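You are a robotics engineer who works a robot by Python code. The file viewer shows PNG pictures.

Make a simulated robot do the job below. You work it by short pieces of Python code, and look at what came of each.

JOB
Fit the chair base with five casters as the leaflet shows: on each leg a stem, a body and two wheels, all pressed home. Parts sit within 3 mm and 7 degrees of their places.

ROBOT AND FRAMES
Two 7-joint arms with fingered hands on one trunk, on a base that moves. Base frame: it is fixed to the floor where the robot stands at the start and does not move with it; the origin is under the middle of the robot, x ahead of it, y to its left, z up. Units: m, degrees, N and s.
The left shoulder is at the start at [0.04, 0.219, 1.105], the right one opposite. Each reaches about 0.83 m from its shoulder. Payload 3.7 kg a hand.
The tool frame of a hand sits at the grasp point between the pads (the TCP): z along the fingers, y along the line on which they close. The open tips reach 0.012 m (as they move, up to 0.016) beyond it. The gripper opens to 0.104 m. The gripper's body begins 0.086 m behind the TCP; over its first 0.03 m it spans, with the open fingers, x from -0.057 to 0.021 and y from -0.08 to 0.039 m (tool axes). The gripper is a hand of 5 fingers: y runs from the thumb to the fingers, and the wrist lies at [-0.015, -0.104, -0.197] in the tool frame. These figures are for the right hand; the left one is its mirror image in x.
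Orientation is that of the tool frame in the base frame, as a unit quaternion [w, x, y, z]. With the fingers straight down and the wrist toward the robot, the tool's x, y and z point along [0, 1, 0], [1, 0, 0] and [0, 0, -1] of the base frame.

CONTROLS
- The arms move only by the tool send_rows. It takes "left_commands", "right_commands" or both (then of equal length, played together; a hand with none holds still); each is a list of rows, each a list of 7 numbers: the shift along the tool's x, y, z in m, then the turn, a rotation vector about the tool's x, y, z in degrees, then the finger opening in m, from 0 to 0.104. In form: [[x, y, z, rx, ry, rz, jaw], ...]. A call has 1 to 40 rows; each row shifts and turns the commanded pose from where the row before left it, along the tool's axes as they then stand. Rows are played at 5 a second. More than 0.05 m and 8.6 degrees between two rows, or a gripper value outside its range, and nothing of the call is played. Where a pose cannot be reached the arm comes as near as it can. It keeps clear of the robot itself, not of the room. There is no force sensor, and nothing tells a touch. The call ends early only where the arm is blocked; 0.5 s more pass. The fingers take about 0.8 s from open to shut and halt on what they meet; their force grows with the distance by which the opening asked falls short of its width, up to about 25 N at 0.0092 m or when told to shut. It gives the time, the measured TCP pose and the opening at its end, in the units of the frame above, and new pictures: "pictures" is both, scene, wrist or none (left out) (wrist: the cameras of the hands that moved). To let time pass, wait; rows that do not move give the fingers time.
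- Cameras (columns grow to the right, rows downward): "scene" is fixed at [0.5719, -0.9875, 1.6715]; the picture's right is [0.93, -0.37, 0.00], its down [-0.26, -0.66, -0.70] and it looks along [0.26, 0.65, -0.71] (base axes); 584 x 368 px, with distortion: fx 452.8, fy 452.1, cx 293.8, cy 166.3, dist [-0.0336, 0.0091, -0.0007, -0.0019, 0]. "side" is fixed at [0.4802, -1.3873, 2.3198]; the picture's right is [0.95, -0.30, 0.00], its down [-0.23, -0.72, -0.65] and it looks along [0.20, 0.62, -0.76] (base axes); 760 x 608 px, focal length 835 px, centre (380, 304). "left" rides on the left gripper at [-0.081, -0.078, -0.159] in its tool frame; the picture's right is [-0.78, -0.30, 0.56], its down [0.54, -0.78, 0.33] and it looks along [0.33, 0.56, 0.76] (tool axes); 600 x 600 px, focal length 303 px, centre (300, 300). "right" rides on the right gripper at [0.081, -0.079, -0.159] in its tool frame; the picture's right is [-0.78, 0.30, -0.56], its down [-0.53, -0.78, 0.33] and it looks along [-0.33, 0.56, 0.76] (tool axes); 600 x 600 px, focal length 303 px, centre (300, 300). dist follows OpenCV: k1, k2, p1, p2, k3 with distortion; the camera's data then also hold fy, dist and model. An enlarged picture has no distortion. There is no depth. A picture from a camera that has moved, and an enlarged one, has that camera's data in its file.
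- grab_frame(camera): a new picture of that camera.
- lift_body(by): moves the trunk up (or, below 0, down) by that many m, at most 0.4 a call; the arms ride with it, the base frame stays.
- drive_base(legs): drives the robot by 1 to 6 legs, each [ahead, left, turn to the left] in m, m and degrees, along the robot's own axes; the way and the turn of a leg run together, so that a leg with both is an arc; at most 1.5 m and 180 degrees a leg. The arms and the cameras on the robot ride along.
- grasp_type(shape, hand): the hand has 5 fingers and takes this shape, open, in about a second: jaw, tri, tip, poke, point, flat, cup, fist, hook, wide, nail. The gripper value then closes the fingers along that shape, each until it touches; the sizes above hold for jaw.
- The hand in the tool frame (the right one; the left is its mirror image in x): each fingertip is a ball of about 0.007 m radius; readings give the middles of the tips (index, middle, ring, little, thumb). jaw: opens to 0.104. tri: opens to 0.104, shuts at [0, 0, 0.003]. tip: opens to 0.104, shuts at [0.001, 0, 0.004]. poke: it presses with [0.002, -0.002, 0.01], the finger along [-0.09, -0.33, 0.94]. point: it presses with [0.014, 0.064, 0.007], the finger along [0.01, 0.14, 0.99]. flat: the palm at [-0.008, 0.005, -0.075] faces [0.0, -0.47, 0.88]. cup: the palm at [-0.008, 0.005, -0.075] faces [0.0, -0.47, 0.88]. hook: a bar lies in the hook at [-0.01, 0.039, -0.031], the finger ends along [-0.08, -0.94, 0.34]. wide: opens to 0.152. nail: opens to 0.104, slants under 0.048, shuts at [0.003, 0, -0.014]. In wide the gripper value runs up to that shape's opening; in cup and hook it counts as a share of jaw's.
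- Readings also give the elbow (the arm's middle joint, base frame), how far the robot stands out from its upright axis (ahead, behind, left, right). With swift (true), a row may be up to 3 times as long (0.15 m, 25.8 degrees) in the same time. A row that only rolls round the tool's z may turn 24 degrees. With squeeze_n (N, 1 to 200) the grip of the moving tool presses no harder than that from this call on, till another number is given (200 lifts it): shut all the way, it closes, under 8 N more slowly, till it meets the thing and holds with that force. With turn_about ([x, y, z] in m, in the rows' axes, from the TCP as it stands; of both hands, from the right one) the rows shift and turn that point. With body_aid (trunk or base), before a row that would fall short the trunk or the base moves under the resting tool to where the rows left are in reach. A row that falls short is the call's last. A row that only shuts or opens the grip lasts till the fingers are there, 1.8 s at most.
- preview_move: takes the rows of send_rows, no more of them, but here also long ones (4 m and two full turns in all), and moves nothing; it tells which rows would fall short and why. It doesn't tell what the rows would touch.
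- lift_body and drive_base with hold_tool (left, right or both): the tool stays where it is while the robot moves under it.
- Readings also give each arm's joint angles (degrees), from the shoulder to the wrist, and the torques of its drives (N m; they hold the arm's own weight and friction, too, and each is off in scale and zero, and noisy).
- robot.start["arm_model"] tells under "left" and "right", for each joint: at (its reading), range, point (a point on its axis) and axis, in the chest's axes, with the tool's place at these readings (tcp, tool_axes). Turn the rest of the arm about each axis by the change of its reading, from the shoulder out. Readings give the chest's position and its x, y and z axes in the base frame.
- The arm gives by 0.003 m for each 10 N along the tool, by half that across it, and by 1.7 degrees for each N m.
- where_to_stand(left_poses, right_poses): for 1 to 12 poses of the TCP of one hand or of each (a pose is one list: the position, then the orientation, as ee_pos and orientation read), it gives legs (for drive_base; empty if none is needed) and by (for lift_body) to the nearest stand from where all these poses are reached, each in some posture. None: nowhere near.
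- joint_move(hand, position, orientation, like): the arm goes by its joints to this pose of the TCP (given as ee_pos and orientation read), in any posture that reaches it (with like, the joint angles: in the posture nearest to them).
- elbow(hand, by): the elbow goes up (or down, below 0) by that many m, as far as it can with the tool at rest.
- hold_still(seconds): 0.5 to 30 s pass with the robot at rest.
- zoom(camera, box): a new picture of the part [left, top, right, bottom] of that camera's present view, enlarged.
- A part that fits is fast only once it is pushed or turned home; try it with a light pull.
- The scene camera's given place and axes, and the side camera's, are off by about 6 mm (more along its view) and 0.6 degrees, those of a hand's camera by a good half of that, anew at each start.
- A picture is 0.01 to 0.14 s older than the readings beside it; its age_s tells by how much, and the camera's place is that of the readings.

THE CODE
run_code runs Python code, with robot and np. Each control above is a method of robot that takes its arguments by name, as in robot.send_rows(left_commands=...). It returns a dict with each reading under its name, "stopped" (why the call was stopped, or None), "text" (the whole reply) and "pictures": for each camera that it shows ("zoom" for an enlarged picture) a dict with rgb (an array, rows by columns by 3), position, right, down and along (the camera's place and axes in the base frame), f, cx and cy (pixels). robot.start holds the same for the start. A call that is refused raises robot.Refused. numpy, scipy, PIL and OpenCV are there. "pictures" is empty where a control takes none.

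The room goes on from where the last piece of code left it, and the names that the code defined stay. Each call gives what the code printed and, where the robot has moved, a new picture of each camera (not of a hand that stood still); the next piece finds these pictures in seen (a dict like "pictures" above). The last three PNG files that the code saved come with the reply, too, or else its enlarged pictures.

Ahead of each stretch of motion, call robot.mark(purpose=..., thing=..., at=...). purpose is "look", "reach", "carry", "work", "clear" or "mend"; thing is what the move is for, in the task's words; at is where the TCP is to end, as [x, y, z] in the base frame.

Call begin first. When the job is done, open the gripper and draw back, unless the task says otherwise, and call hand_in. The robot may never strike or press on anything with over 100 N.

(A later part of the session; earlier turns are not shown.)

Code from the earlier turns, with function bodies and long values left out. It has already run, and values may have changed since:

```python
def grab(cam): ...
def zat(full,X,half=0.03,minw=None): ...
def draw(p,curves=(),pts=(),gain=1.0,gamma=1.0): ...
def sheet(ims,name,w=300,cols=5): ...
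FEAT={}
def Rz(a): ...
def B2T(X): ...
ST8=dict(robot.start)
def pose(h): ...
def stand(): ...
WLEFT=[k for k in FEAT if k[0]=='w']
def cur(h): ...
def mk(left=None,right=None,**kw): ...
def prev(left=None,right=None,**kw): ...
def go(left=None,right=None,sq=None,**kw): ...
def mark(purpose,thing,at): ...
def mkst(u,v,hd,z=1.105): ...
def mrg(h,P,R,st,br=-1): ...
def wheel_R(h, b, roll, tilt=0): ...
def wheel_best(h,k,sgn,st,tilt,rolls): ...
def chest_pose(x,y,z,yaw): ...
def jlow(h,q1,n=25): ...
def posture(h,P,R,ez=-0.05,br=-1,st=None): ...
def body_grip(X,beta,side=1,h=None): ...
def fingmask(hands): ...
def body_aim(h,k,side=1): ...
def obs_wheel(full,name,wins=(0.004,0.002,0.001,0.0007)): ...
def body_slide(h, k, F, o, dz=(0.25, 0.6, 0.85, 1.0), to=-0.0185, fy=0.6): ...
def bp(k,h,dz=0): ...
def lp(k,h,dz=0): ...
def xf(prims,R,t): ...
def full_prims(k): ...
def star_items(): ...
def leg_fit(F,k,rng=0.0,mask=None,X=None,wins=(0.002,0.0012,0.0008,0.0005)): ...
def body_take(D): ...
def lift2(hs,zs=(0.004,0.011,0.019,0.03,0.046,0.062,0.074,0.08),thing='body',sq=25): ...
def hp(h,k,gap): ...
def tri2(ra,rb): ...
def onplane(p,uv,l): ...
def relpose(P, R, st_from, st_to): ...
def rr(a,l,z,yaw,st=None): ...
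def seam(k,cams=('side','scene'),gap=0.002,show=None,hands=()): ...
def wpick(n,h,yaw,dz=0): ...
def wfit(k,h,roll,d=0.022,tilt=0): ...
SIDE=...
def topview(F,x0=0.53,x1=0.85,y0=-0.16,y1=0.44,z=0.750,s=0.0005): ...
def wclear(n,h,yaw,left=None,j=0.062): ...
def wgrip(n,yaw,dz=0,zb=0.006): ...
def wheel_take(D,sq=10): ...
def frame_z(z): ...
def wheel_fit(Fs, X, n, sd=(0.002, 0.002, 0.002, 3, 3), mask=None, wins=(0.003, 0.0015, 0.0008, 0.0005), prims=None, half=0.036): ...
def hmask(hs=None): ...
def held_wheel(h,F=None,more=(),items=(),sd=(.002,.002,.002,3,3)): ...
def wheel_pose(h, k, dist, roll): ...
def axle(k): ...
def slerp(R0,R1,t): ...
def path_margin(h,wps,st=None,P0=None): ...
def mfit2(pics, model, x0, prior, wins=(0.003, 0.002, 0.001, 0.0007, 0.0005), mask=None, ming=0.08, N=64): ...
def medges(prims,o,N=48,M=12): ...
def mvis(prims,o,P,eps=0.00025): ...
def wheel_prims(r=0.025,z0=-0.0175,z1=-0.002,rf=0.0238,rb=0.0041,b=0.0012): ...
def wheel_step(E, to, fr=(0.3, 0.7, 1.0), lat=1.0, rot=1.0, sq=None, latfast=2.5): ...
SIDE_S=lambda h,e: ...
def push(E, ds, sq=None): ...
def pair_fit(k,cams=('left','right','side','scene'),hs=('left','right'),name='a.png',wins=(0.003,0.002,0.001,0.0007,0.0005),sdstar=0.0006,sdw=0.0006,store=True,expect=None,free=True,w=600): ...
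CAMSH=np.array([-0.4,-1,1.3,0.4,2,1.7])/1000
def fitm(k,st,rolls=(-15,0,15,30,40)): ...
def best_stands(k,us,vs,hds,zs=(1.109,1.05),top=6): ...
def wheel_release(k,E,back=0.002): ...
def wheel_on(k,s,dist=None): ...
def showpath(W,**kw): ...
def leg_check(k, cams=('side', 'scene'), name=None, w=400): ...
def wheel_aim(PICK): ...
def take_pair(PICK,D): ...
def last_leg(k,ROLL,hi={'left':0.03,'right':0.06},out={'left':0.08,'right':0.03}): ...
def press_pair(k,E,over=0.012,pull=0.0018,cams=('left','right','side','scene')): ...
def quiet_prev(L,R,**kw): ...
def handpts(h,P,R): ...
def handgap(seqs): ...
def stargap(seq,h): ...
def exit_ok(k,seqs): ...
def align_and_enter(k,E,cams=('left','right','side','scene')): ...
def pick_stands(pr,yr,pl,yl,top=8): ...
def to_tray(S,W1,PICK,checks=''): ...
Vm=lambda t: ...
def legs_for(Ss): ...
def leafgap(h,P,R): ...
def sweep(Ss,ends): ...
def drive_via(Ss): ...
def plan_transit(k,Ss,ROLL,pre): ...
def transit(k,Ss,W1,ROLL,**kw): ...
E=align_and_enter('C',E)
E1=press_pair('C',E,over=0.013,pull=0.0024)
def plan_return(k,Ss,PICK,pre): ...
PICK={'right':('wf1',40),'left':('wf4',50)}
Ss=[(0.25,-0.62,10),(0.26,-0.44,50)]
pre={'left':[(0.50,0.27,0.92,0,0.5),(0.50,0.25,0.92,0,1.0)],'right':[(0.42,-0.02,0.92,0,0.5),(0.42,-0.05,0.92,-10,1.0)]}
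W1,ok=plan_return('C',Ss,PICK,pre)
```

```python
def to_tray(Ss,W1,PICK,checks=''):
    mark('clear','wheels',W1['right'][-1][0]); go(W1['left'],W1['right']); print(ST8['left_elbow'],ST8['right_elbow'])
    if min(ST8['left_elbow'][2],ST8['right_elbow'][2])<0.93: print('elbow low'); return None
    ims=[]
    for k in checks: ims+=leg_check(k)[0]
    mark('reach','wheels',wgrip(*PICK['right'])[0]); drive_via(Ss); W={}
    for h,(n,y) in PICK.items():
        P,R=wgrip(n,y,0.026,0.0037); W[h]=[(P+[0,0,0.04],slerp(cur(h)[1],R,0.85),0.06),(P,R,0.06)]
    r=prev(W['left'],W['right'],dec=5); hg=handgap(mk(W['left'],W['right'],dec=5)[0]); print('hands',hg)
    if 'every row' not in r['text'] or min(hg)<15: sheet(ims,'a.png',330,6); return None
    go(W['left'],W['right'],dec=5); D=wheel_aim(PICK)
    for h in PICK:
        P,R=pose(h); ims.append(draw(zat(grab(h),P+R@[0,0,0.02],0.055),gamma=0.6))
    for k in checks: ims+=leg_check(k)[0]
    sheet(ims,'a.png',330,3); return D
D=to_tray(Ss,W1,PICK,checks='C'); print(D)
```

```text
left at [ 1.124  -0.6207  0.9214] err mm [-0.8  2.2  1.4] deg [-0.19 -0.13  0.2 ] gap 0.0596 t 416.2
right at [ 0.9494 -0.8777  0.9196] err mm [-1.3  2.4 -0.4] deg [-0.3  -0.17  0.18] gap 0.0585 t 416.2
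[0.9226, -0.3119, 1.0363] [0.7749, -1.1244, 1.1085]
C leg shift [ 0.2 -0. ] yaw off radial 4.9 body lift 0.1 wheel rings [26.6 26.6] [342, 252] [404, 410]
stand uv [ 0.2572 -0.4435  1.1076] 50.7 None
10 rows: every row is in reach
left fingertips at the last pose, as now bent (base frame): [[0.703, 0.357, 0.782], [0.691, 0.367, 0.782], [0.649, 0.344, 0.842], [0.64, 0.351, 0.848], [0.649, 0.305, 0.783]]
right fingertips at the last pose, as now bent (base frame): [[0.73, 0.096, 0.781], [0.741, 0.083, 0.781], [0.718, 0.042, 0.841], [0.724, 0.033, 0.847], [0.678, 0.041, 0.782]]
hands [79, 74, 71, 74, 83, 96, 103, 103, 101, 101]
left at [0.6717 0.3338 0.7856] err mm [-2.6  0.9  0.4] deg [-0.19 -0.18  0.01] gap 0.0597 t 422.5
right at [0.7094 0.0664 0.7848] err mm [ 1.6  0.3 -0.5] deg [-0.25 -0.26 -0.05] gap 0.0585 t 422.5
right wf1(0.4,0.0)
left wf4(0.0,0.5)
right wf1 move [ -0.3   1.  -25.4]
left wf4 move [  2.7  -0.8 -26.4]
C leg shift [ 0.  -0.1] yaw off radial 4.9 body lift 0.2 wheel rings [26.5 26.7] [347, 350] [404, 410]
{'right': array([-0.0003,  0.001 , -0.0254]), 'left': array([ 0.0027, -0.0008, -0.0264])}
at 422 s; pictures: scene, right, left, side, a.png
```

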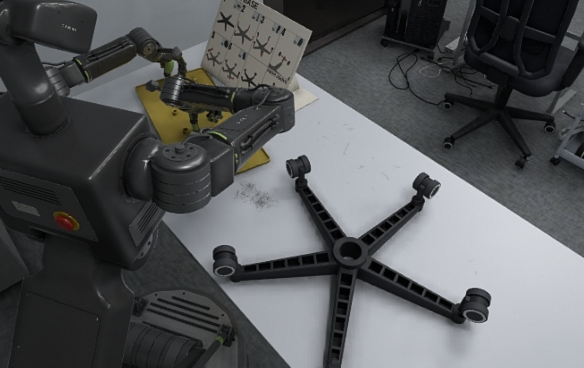

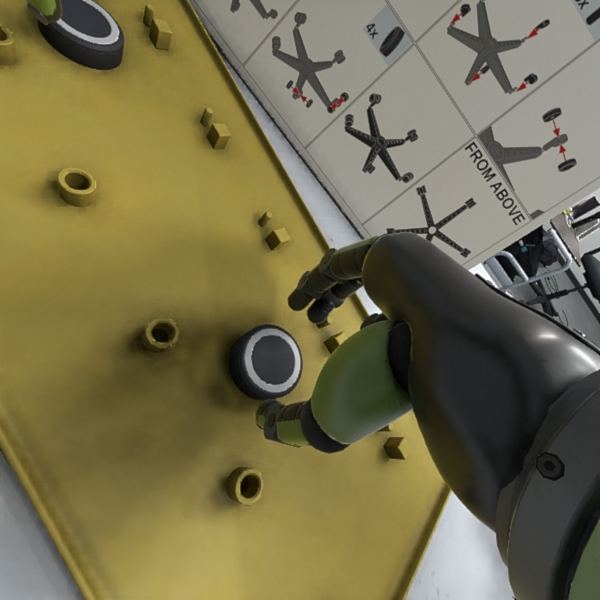

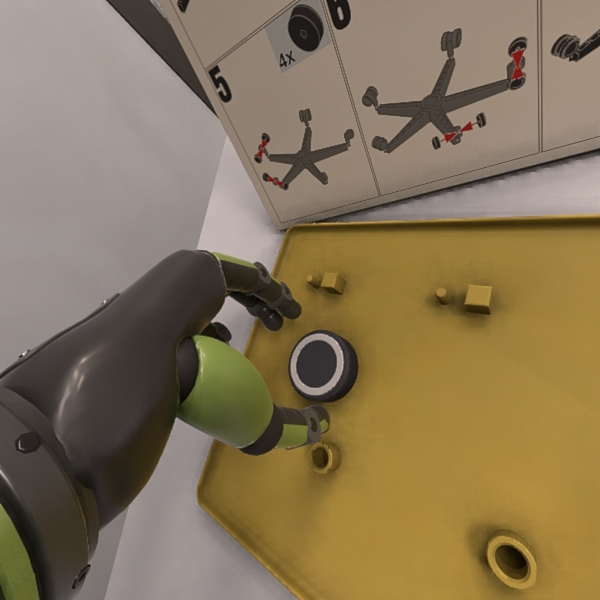

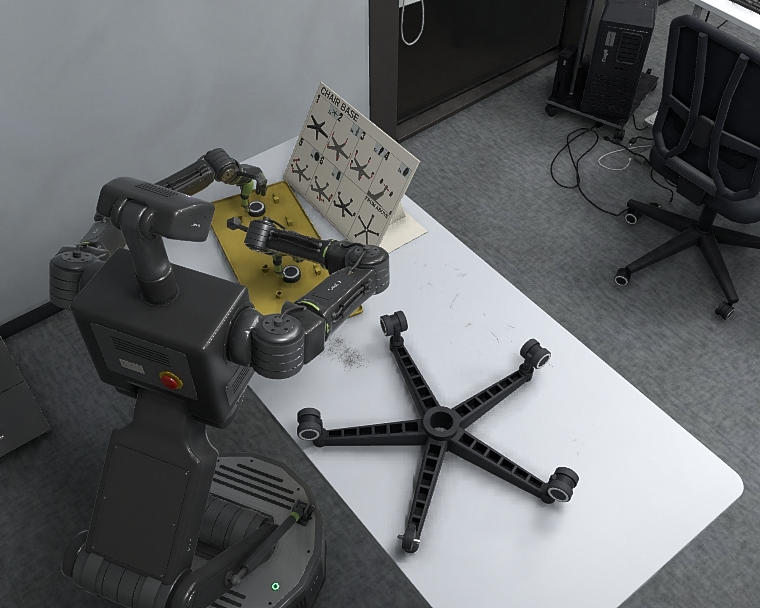

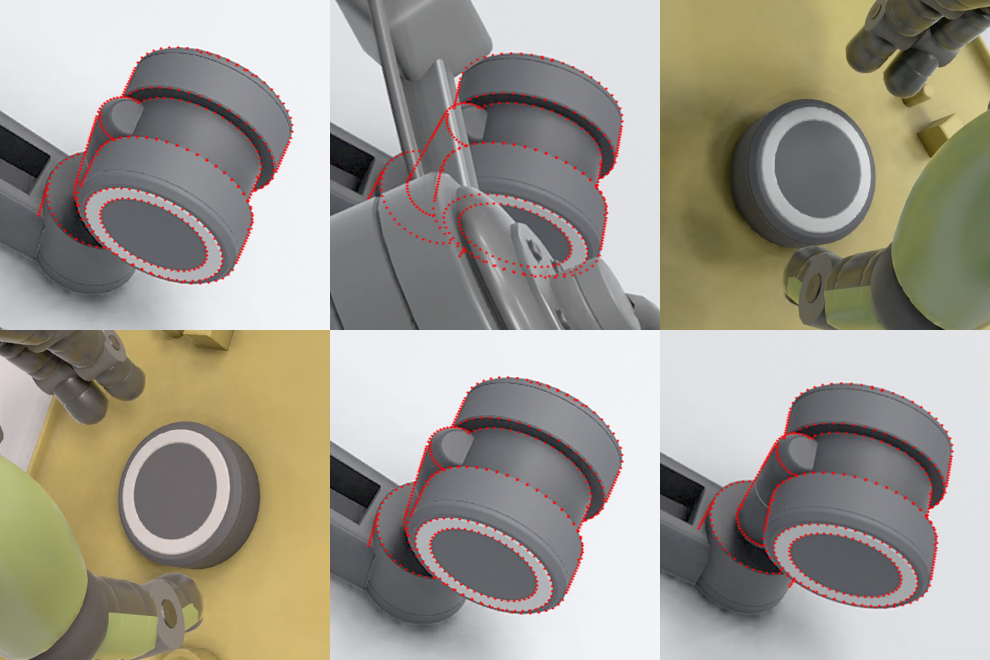

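```python
for h in D: D[h][2]-=0.0006
print(take_pair(PICK,D))
```

```text
right at [0.7068 0.0652 0.76  ] err mm [-0.6 -1.8  0.7] deg [-0.25 -0.26 -0.05] gap 0.0436 t 425.5
left at [0.6759 0.3321 0.7599] err mm [-1.2 -0.   1.7] deg [-0.19 -0.18  0.01] gap 0.0434 t 425.5
right [[9.6, 28.3, 4.0], [-8.6, 29.1, 4.6], [0.0, -28.6, 3.2]]
left [[-8.4, 27.8, 3.6], [9.1, 29.1, 3.9], [-1.7, -30.1, 2.5]]
right at [0.7078 0.0655 0.8025] err mm [ 0.4 -1.5 -0.8] deg [-0.25 -0.26 -0.05] gap 0.039 t 426.9
left at [0.6758 0.3329 0.8032] err mm [-1.3  0.8  1. ] deg [-0.19 -0.18  0.01] gap 0.0386 t 426.9
right ring centre in tool [ 0.34  0.58 -4.84] tilt [0.39 1.08] 106 137 sd [0.27 0.06 0.42] [0.37 0.43]
left ring centre in tool [ 2.14  0.39 -3.  ] tilt [-0.83  0.44] 128 146 sd [0.06 0.3  0.43] [0.39 0.35]
True
at 427 s; pictures: scene, right, left, side, a.png
```

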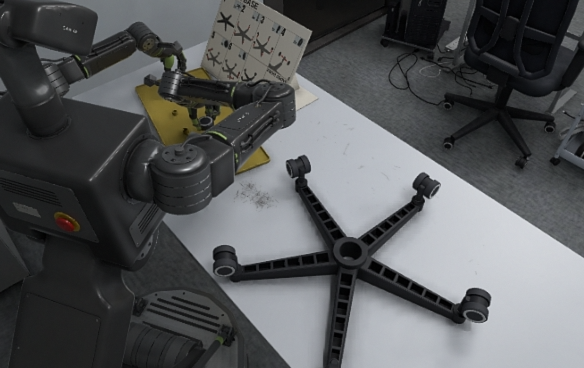

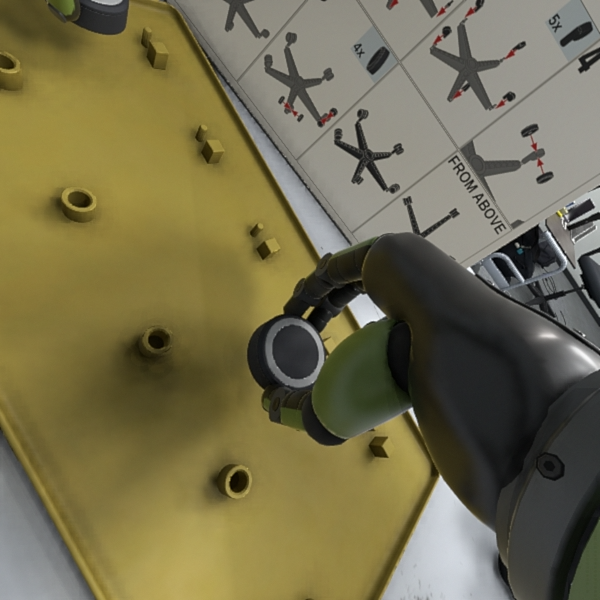

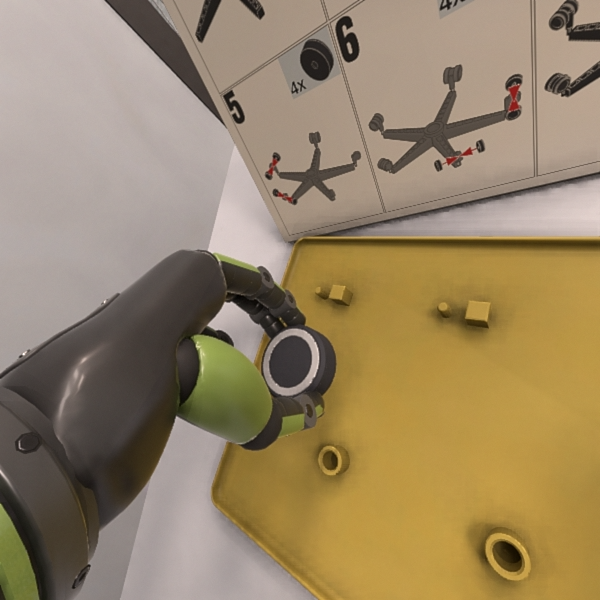

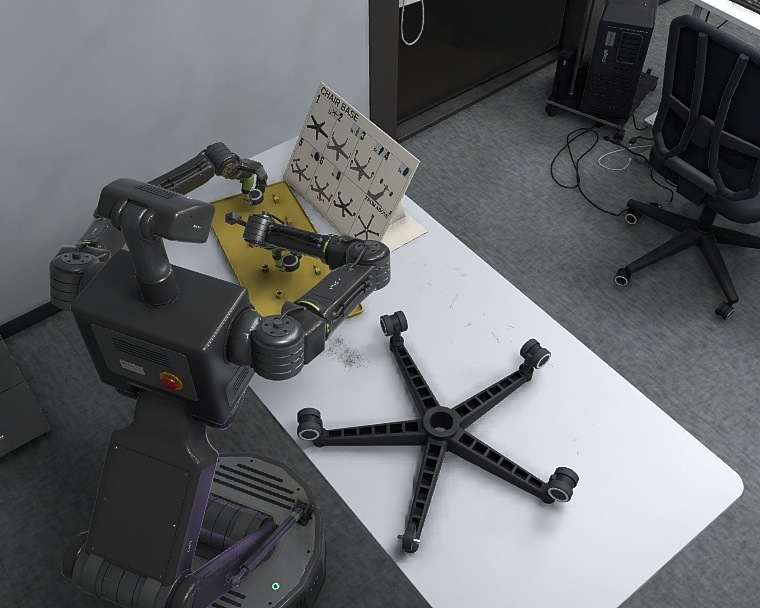

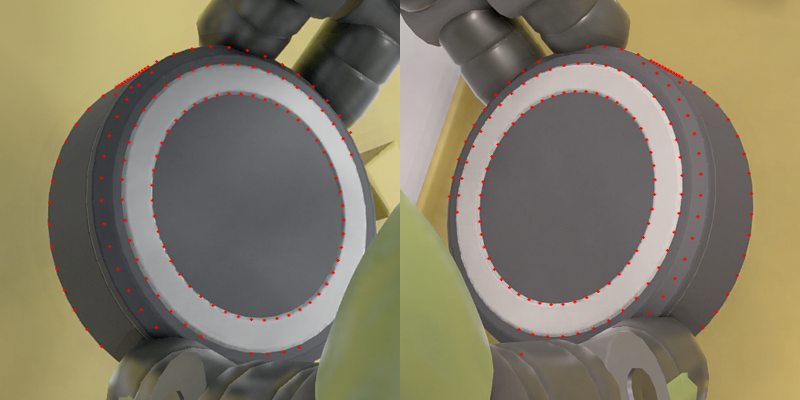

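```python
print(ST8['left_elbow'],ST8['right_elbow'])
for Ss,ROLL in (([(0.05,-0.95,50)],{'left':0,'right':0}),([(0.05,-1.02,60)],{'left':-15,'right':-15}),([(0.0,-1.09,60)],{'left':0,'right':0})):
    print('-----',Ss,ROLL)
    pre={'left':[(-0.005,-0.01,0.06,0.0),(0.56,0.2,0.92,0,0.3),(0.47,0.13,0.92,0,0.7)],'right':[(0,0,0.06,0.0),(0.48,-0.08,0.92,-10,0.3),(0.47,-0.15,0.92,-10,0.7)]}
    W1,ok=plan_transit('D',Ss,ROLL,pre); print(ok)
sheet([draw(zat(grab('side'),axle('D')[0],0.1),gamma=0.6)],'a.png',300,1)
```

```text
[0.336, 0.1271, 0.9978] [0.8282, -0.2321, 1.0483]
----- [(0.05, -0.95, 50)] {'left': 0, 'right': 0}
left fit at [ 0.35  -0.156  0.815] [47, 54, 52, 48, 47, 48, 49, 42, 33, 26, 22, 26, 31, 33]
right fit at [ 0.356 -0.238  0.815] [35, 36, 40, 41, 42, 44, 46, 46, 44, 42, 38, 38, 41, 42]
16 rows: every row is in reach
left fingertips at the last pose, as now bent (base frame): [[0.6, 0.135, 0.898], [0.586, 0.127, 0.891], [0.532, 0.151, 0.943], [0.519, 0.149, 0.942], [0.591, 0.103, 0.944]]
right fingertips at the last pose, as now bent (base frame): [[0.82, -0.047, 0.896], [0.816, -0.064, 0.892], [0.855, -0.103, 0.946], [0.856, -0.116, 0.947], [0.792, -0.061, 0.943]]
[0.27, 0.26, 0.26, 0.26, 0.26, 0.27, 0.28, 0.29, 0.29, 0.28, 0.28, 0.28, 0.28, 0.28, 0.28, 0.28]
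hands [97, 95, 92, 87, 94, 115, 146, 180, 210, 224, 221, 219, 218, 217, 217, 217]
star {'left': 391, 'right': 91} leaflet {'left': 106, 'right': 130}
(True, 22, 'every row is in reach')
drive: star {'left': 36, 'right': 30} leaflet {'left': 298, 'right': 130} max u 0.26 bad []
True
----- [(0.05, -1.02, 60)] {'left': -15, 'right': -15}
left fit at [ 0.362 -0.161  0.815] [47, 54, 49, 45, 41, 41, 40, 41, 45, 43, 36, 34, 34, 32]
right fit at [ 0.354 -0.243  0.815] [35, 36, 39, 41, 41, 42, 42, 44, 43, 40, 36, 37, 39, 40]
16 rows: every row is in reach
left fingertips at the last pose, as now bent (base frame): [[0.597, 0.131, 0.895], [0.581, 0.124, 0.892], [0.54, 0.16, 0.949], [0.527, 0.159, 0.95], [0.594, 0.106, 0.946]]
right fingertips at the last pose, as now bent (base frame): [[0.819, -0.052, 0.893], [0.812, -0.068, 0.892], [0.851, -0.106, 0.948], [0.85, -0.119, 0.951], [0.794, -0.055, 0.944]]
[0.27, 0.26, 0.26, 0.26, 0.27, 0.27, 0.28, 0.29, 0.29, 0.29, 0.28, 0.28, 0.28, 0.28, 0.28, 0.28]
hands [97, 95, 91, 85, 91, 111, 140, 172, 202, 224, 222, 219, 218, 217, 217, 217]
star {'left': 391, 'right': 84} leaflet {'left': 106, 'right': 116}
(True, 22, 'every row is in reach')
drive: star {'left': 83, 'right': 36} leaflet {'left': 295, 'right': 116} max u 0.26 bad []
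True
----- [(0.0, -1.09, 60)] {'left': 0, 'right': 0}
left fit at [ 0.445 -0.14   0.815] [47, 53, 52, 47, 45, 44, 46, 49, 48, 47, 47, 45, 43, 41]
right fit at [ 0.437 -0.221  0.815] [35, 36, 40, 40, 39, 41, 42, 44, 45, 46, 43, 43, 44, 42]
16 rows: every row is in reach
left fingertips at the last pose, as now bent (base frame): [[0.601, 0.133, 0.898], [0.586, 0.128, 0.891], [0.538, 0.159, 0.945], [0.525, 0.158, 0.944], [0.59, 0.103, 0.944]]
right fingertips at the last pose, as now bent (base frame): [[0.821, -0.047, 0.896], [0.815, -0.064, 0.891], [0.85, -0.109, 0.944], [0.849, -0.122, 0.945], [0.792, -0.059, 0.943]]
[0.27, 0.26, 0.26, 0.26, 0.27, 0.27, 0.28, 0.29, 0.29, 0.29, 0.28, 0.28, 0.28, 0.28, 0.28, 0.28]
hands [97, 95, 92, 88, 96, 117, 149, 182, 213, 224, 222, 219, 218, 217, 217, 217]
star {'left': 391, 'right': 83} leaflet {'left': 105, 'right': 142}
(True, 21, 'every row is in reach')
drive: star {'left': 91, 'right': 36} leaflet {'left': 297, 'right': 145} max u 0.26 bad []
True
at 427 s; pictures: scene, side, a.png
```

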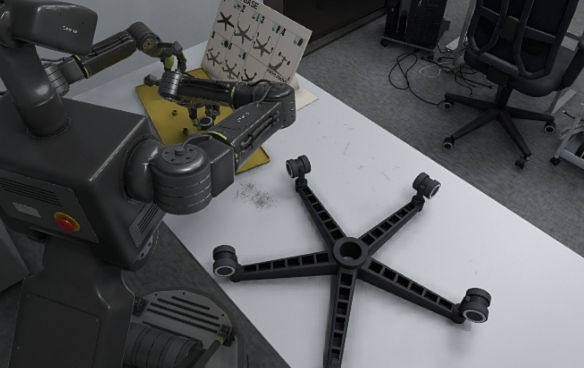

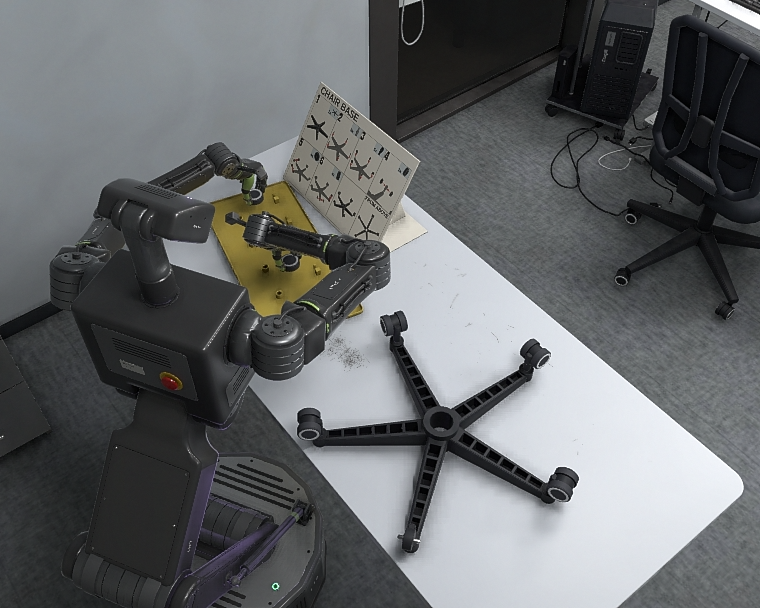

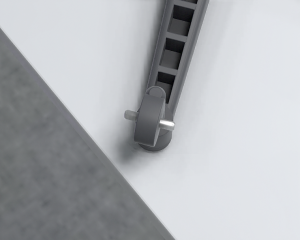

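```python
Ss=[(0.0,-1.09,60)]; ROLL={'left':0,'right':0}
pre={'left':[(-0.005,-0.01,0.06,0.0),(0.56,0.16,0.91,0,0.35),(0.46,0.03,0.91,0,0.85)],'right':[(0,0,0.06,0.0),(0.48,-0.10,0.93,-10,0.35),(0.45,-0.22,0.935,-10,0.85)]}
W1,ok=plan_transit('D',Ss,ROLL,pre); print(ok)
if ok: W,ok=transit('D',Ss,W1,ROLL,hi={'left':0.03,'right':0.05},out={'left':0.07,'right':0.045}); print(ok)
```

```text
left fit at [ 0.445 -0.14   0.815] [47, 53, 52, 49, 47, 47, 49, 50, 50, 47, 46, 45, 43, 41]
right fit at [ 0.437 -0.221  0.815] [35, 37, 40, 40, 40, 40, 41, 43, 45, 42, 42, 43, 44, 42]
18 rows: every row is in reach
left fingertips at the last pose, as now bent (base frame): [[0.671, 0.058, 0.885], [0.657, 0.048, 0.88], [0.602, 0.082, 0.925], [0.589, 0.079, 0.924], [0.663, 0.039, 0.938]]
right fingertips at the last pose, as now bent (base frame): [[0.858, -0.109, 0.908], [0.848, -0.124, 0.905], [0.887, -0.176, 0.949], [0.884, -0.188, 0.95], [0.839, -0.117, 0.961]]
[0.27, 0.26, 0.26, 0.26, 0.26, 0.26, 0.27, 0.27, 0.27, 0.27, 0.26, 0.26, 0.26, 0.26, 0.25, 0.25, 0.25, 0.25]
hands [97, 95, 93, 88, 94, 111, 138, 172, 205, 206, 202, 199, 196, 193, 190, 189, 188, 187]
star {'left': 291, 'right': 49} leaflet {'left': 106, 'right': 143}
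(True, 21, 'every row is in reach')
drive: star {'left': 16, 'right': 28} leaflet {'left': 258, 'right': 195} max u 0.26 bad []
True
left at [0.662  0.0478 0.9103] err mm [-0.7 -0.   0.3] deg [ 0.11 -0.16 -0.2 ] gap 0.0381 t 431.6
right at [ 0.8486 -0.1186  0.9335] err mm [-1.2 -0.3 -1.5] deg [-0.07  0.22 -0.07] gap 0.0388 t 431.6
[0.2747, 0.0969, 0.9216] [0.8882, -0.5232, 1.0493]
stand uv [ 0.0014 -1.0961  1.1087] 60.2 None
side A [-0.1 -0.2] 268 486  | side B [-0.  -0.1] 298 471  | side C [0.3 0.1] 239 403  | side D [0. 0.] 168 275  | side E [ 0.3 -0.3] 286 407  | scene A [-0.1 -0.2] 256 477 x | scene B [ 0. -0.] 266 476  | scene C [0.2 0.2] 221 410 x | scene E [ 0.3 -0.3] 284 402  | 
star moved [0.1 0.1 0.2 0.3 0.2] turn 0.02 resid [0.1 0.1 0.1 0.3 0.2 0.1 0.2]
left ring centre in tool [ 2.39  0.57 -2.85] tilt [0.1  0.78] 130 148 sd [0.16 0.37 0.31] [0.4  0.32]
right ring centre in tool [-0.46  1.49 -2.87] tilt [0.15 0.44] 112 139 sd [0.43 0.05 0.35] [0.43 0.44]
left [47, 47, 48, 48, 49, 50, 49, 48, 48, 47, 45, 43, 42, 41]
right [43, 43, 42, 43, 41, 42, 41, 42, 43, 44, 45, 43, 42, 41]
9 rows: every row is in reach
left fingertips at the last pose, as now bent (base frame): [[0.724, -0.703, 0.789], [0.714, -0.718, 0.787], [0.647, -0.693, 0.821], [0.637, -0.7, 0.822], [0.719, -0.711, 0.845]]
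right fingertips at the last pose, as now bent (base frame): [[0.787, -0.748, 0.789], [0.778, -0.762, 0.788], [0.825, -0.814, 0.822], [0.823, -0.827, 0.824], [0.782, -0.756, 0.845]]
[0.25, 0.24, 0.22, 0.19, 0.16, 0.13, 0.11, 0.09, 0.08]
left [(204, -3, 903), (179, -3, 887), (146, -2, 866), (115, -2, 847), (90, -2, 833), (69, -2, 824), (54, -2, 818), (45, -2, 816), (42, -2, 815)]
right [(42, -10, 927), (55, -7, 909), (71, -3, 885), (77, -1, 861), (72, 0, 841), (61, 0, 828), (51, 0, 821), (44, 0, 817), (42, 0, 816)]
{'left': [123, 122, 93, 58, 30, 8, -7, -16, -19], 'right': [42, 34, 32, 29, 15, 0, -10, -17, -19]}
[0.1805, -0.6294, 0.9222] [0.8977, -1.1395, 1.0529]
True
at 436 s; pictures: scene, right, left, side, a.png
```

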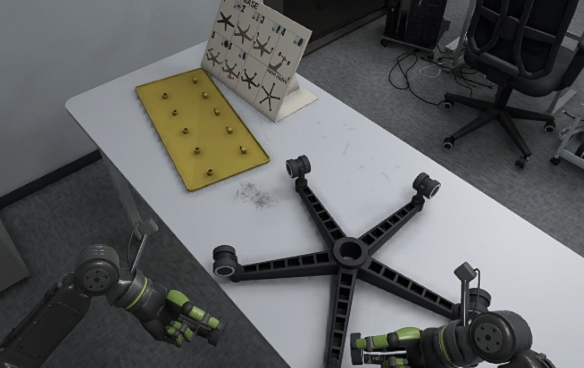

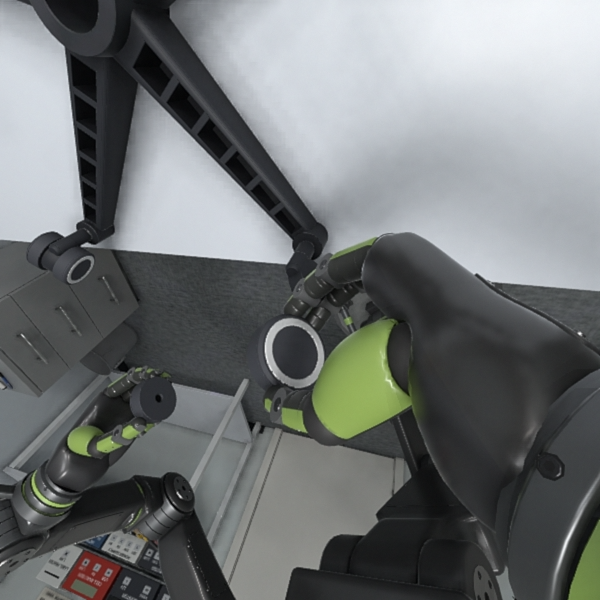

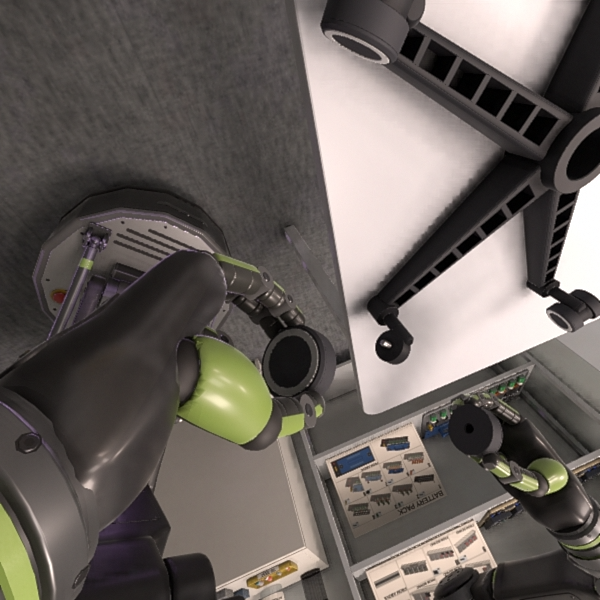

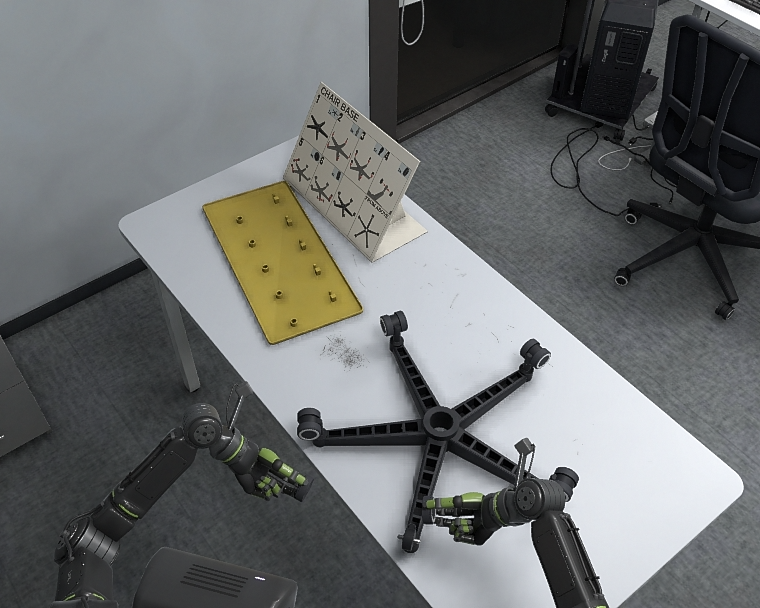

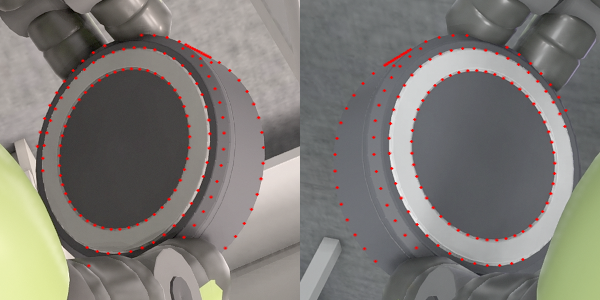

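```python
W,ok=last_leg('D',ROLL,hi={'left':0.03,'right':0.05},out={'left':0.07,'right':0.02}); print(ok)
if ok:
    mark('carry','wheels',W['right'][-1][0]); go(W['left'],W['right'],dec=6)
    print(ST8['left_elbow'],ST8['right_elbow'])
    for h in ('left','right'): held_wheel(h)
    CAMSH[:]=0
    E,f=pair_fit('D',cams=('left','right','side'),expect=0.044,wins=(0.004,0.003,0.002,0.001,0.0007,0.0005),w=450)
```

```text
left [47, 47, 48, 48, 49, 50, 49, 48, 48, 47, 45, 43, 42, 41]
right [43, 44, 43, 44, 43, 43, 43, 43, 44, 44, 45, 43, 42, 41]
9 rows: every row is in reach
left fingertips at the last pose, as now bent (base frame): [[0.724, -0.703, 0.789], [0.714, -0.718, 0.787], [0.647, -0.693, 0.821], [0.637, -0.7, 0.822], [0.719, -0.711, 0.845]]
right fingertips at the last pose, as now bent (base frame): [[0.787, -0.747, 0.789], [0.777, -0.762, 0.788], [0.825, -0.814, 0.822], [0.822, -0.827, 0.824], [0.782, -0.756, 0.845]]
[0.25, 0.23, 0.2, 0.18, 0.15, 0.13, 0.1, 0.09, 0.08]
left [(204, -3, 903), (179, -3, 887), (146, -2, 866), (115, -2, 847), (90, -2, 833), (69, -2, 824), (54, -2, 818), (45, -2, 816), (42, -2, 815)]
right [(40, -10, 927), (46, -7, 910), (54, -3, 886), (60, -1, 862), (60, 0, 842), (56, 0, 828), (49, 0, 821), (43, 0, 817), (42, 0, 816)]
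True
left at [ 0.7158 -0.7085  0.8147] err mm [-0.6 -0.5 -0.8] deg [ 0.02 -0.13 -0.31] gap 0.038 t 438.4
right at [ 0.784  -0.7564  0.8168] err mm [-1.3  0.2  0.4] deg [-0.17 -0.23  0.03] gap 0.0387 t 438.4
[0.272, -0.6985, 0.8617] [0.8799, -1.1592, 1.0053]
left ring centre in tool [ 2.02  0.49 -2.71] tilt [0.19 0.66] 123 148 sd [0.23 0.42 0.22] [0.41 0.3 ]
right ring centre in tool [ 0.8   1.05 -3.25] tilt [-0.12  0.69] 125 144 sd [0.44 0.1  0.21] [0.42 0.32]
cams [ 0.7 -0.6  1.3 -1.   1.5  2.8] star [ 0.1  0.  -0.2] -0.1 [317, 291, 417] [397, 360, 539] [0.79, 0.79]
left ring at 44.2 mm bore off (radial,up) [1.  1.6] tilt [0.7 0.3] in tool [ 2.1  0.5 -2.7] [ 0.1 -0. ]
right ring at 42.7 mm bore off (radial,up) [-0.7  3. ] tilt [-0.3 -0.1] in tool [ 0.7  1.2 -3. ] [0.2 0.3]
at 438 s; pictures: scene, right, left, side, a.png
```

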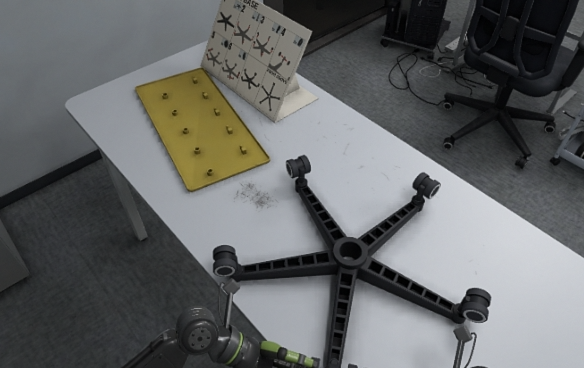

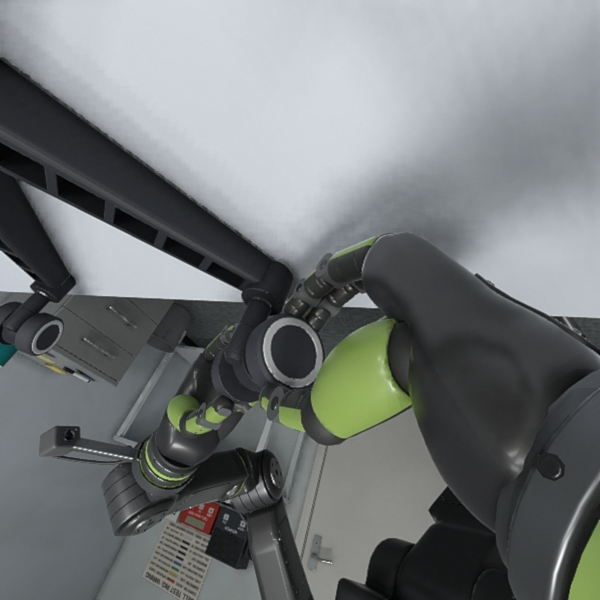

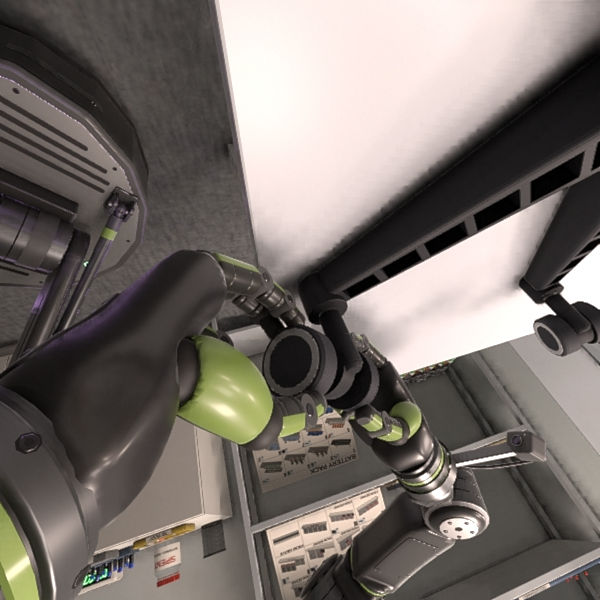

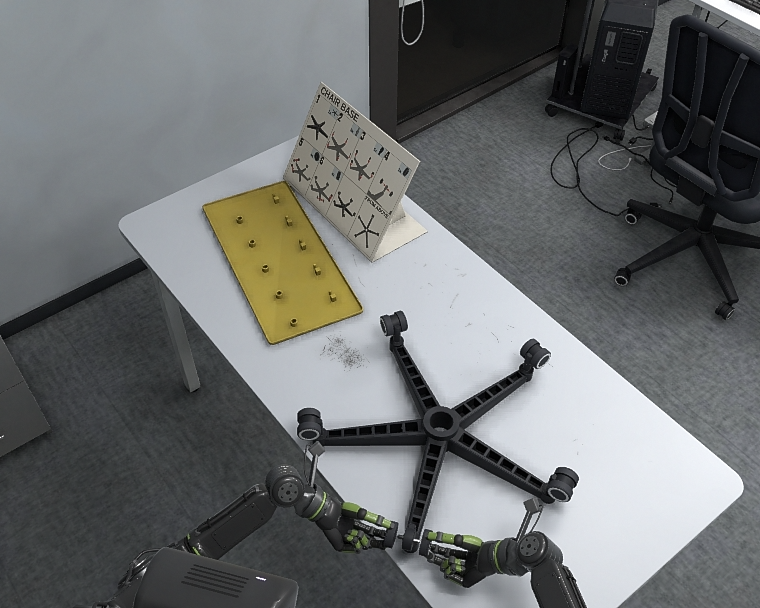

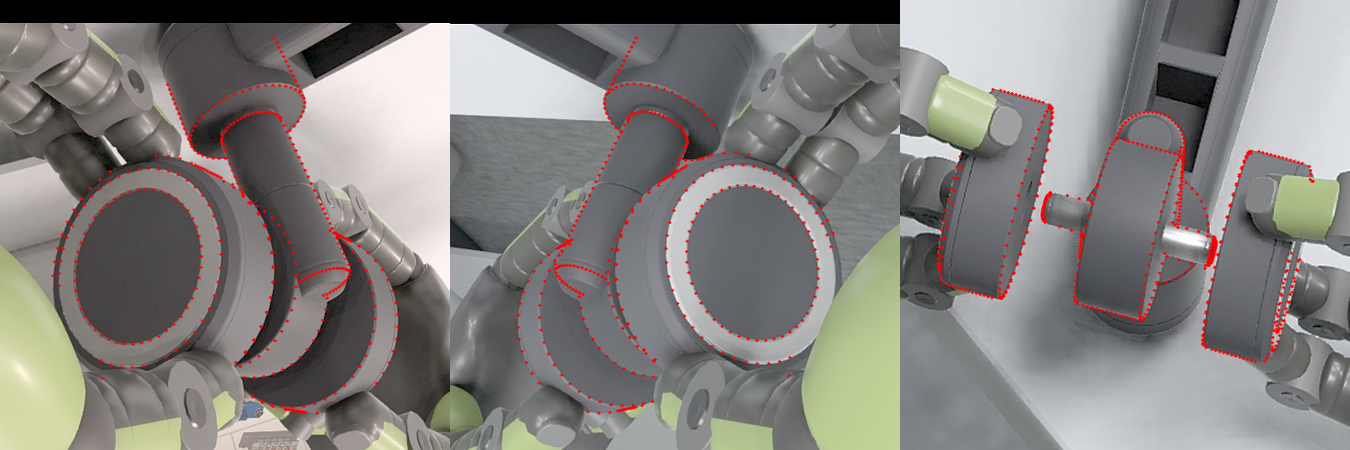

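```python
CD=('left','right','side')
E=align_and_enter('D',E,cams=CD)
```

```text
left at [ 0.7185 -0.7102  0.8145] err mm [-1.2 -1.1  0.8] deg [ 0.18  0.06 -0.11] gap 0.0381 t 439.3
right at [ 0.7828 -0.7558  0.8137] err mm [-0.5  0.3  0.4] deg [-0.09  0.19  0.08] gap 0.0387 t 439.3
left push 0.9 N, side (radial,up) [-0.  -1.2]
right push 1.2 N, side (radial,up) [-0.7 -0.6]
cams [ 1.2  0.2  0.8 -1.1  0.4  1.9] star [ 0.  -0.  -0.1] -0.1 [305, 285, 399] [371, 371, 539] [0.77, 0.77]
left ring at 41.2 mm bore off (radial,up) [-0.2  0.8] tilt [ 0.3 -0. ] in tool [ 2.1  0.6 -2.5] [-0.  0.]
right ring at 41.5 mm bore off (radial,up) [ 0.4 -0. ] tilt [ 0.4 -0.1] in tool [ 0.4  1.2 -3. ] [0.2 0.5]
left at [ 0.7279 -0.7161  0.8124] err mm [-0.7 -0.9 -0.7] deg [ 0.1  -0.18 -0.02] gap 0.0381 t 440.8
right at [ 0.7739 -0.7509  0.8128] err mm [-0.4 -1.1 -0.6] deg [-0.32  0.01  0.16] gap 0.0387 t 440.8
left push 0.4 N, side (radial,up) [0.9 1.1]
right push -0.1 N, side (radial,up) [0.4 0.3]
cams [ 0.6 -0.4  1.9 -0.7  1.2  3. ] star [ 0.2 -0.6 -0.1] 0.7 [260, 247, 324] [321, 301, 426] [0.79, 0.79]
left ring at 30.7 mm bore off (radial,up) [0.3 0.1] tilt [-0.2 -0. ] in tool [ 2.6  0.6 -2.6] [ 0.6 -0. ]
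right ring at 30.0 mm bore off (radial,up) [ 0.2 -0.1] tilt [0.  0.6] in tool [ 0.4  1.3 -2.8] [0.3 0.5]
at 441 s; pictures: scene, right, left, side, b.png, a.png
```

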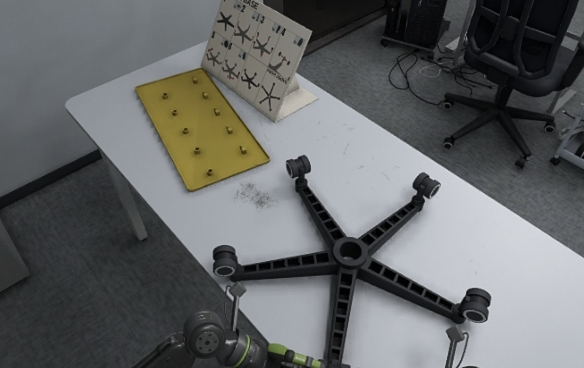

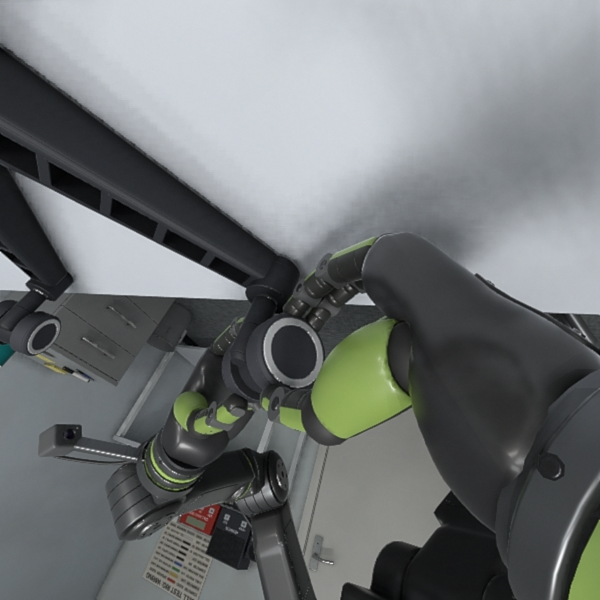

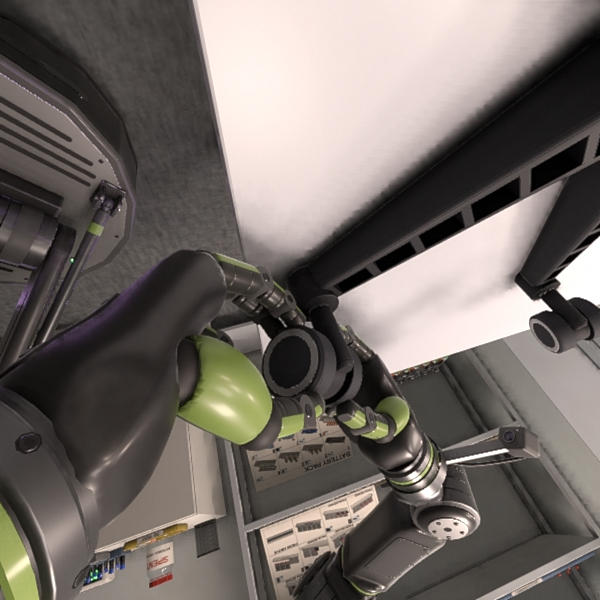

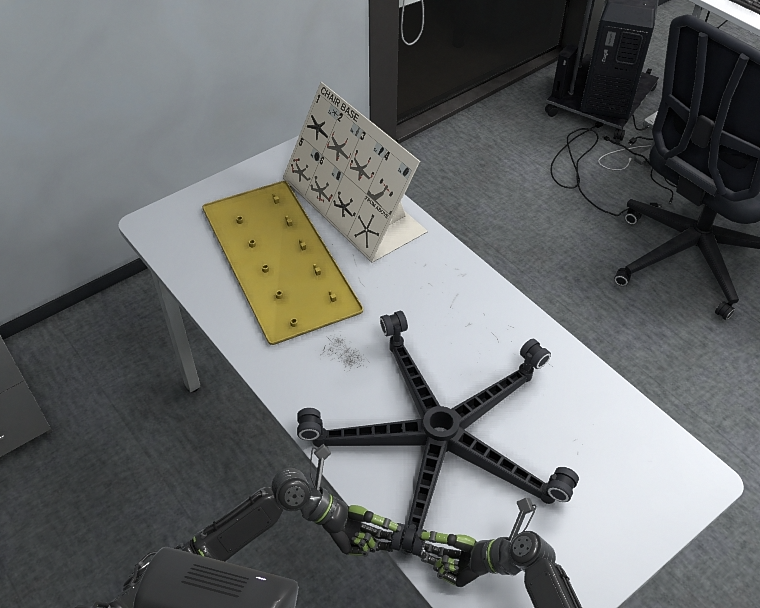

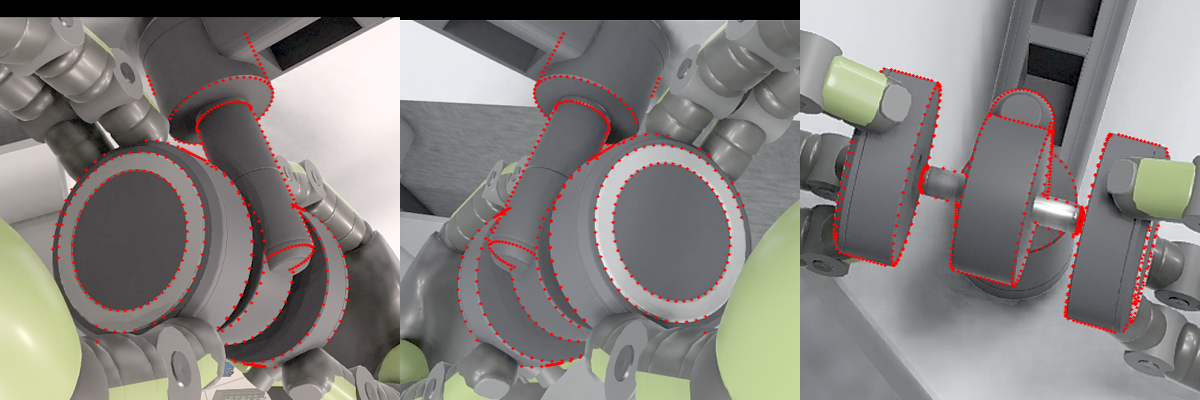

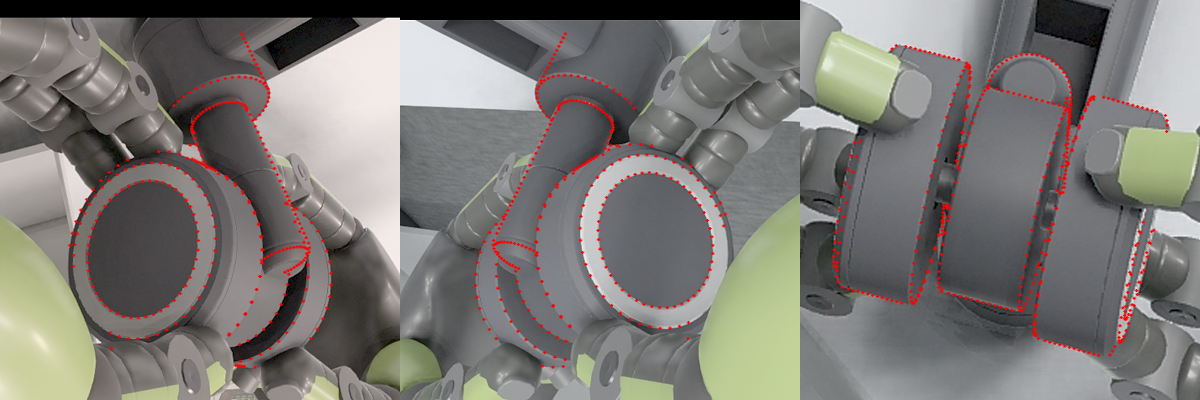

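```python
E1=press_pair('D',E,over=0.013,pull=0.0024,cams=CD)
```

```text
left at [ 0.734  -0.7179  0.8129] err mm [-8.9  6.7 -0.2] deg [0.27 0.19 0.27] gap 0.0384 t 442.4
right at [ 0.77   -0.7468  0.8146] err mm [ 9.5 -6.   1.2] deg [-0.35 -0.28 -0.27] gap 0.0383 t 442.4
left push 25.4 N, side (radial,up) [-6.3 -4.2]
right push 16.2 N, side (radial,up) [-1.1 -2.3]
cams [-0.4 -0.9  1.7 -0.5  0.7  2.1] star [ 0.5 -0.3 -0.1] 0.4 [247, 238, 253] [291, 291, 341] [0.8, 0.8]
left ring at 26.9 mm bore off (radial,up) [-0.4  0.1] tilt [0.4 1.1] in tool [ 2.7 -0.5 -4.5] [-1.2 -0.1]
right ring at 26.5 mm bore off (radial,up) [-0.1 -0.1] tilt [0.5 1.5] in tool [-0.4  1.1 -4.3] [-0.4  1.3]
left at [ 0.7306 -0.7167  0.8137] err mm [ 0.6 -0.5  0.6] deg [ 0.24 -0.1  -0.16] gap 0.0378 t 443.5
right at [ 0.7719 -0.7485  0.8133] err mm [-1.5  0.7 -0.1] deg [0.01 0.09 0.24] gap 0.0378 t 443.5
left push -2.1 N, side (radial,up) [0.1 2.1]
right push -3.4 N, side (radial,up) [ 1.7 -0.9]
cams [ 1.  -1.7  0.3 -1.7  1.3  2.4] star [ 0.5 -0.5 -0.1] 0.5 [240, 235, 243] [288, 293, 344] [0.77, 0.78]
left ring at 26.9 mm bore off (radial,up) [-0.3  0.1] tilt [0.3 1.1] in tool [ 2.1  0.2 -2.8] [-0.6 -0.4]
right ring at 26.4 mm bore off (radial,up) [ 0.  -0.1] tilt [1.  1.2] in tool [ 0.   1.1 -2.8] [-0.7  1.4]
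at 444 s; pictures: scene, right, left, side, b.png, a.png
```

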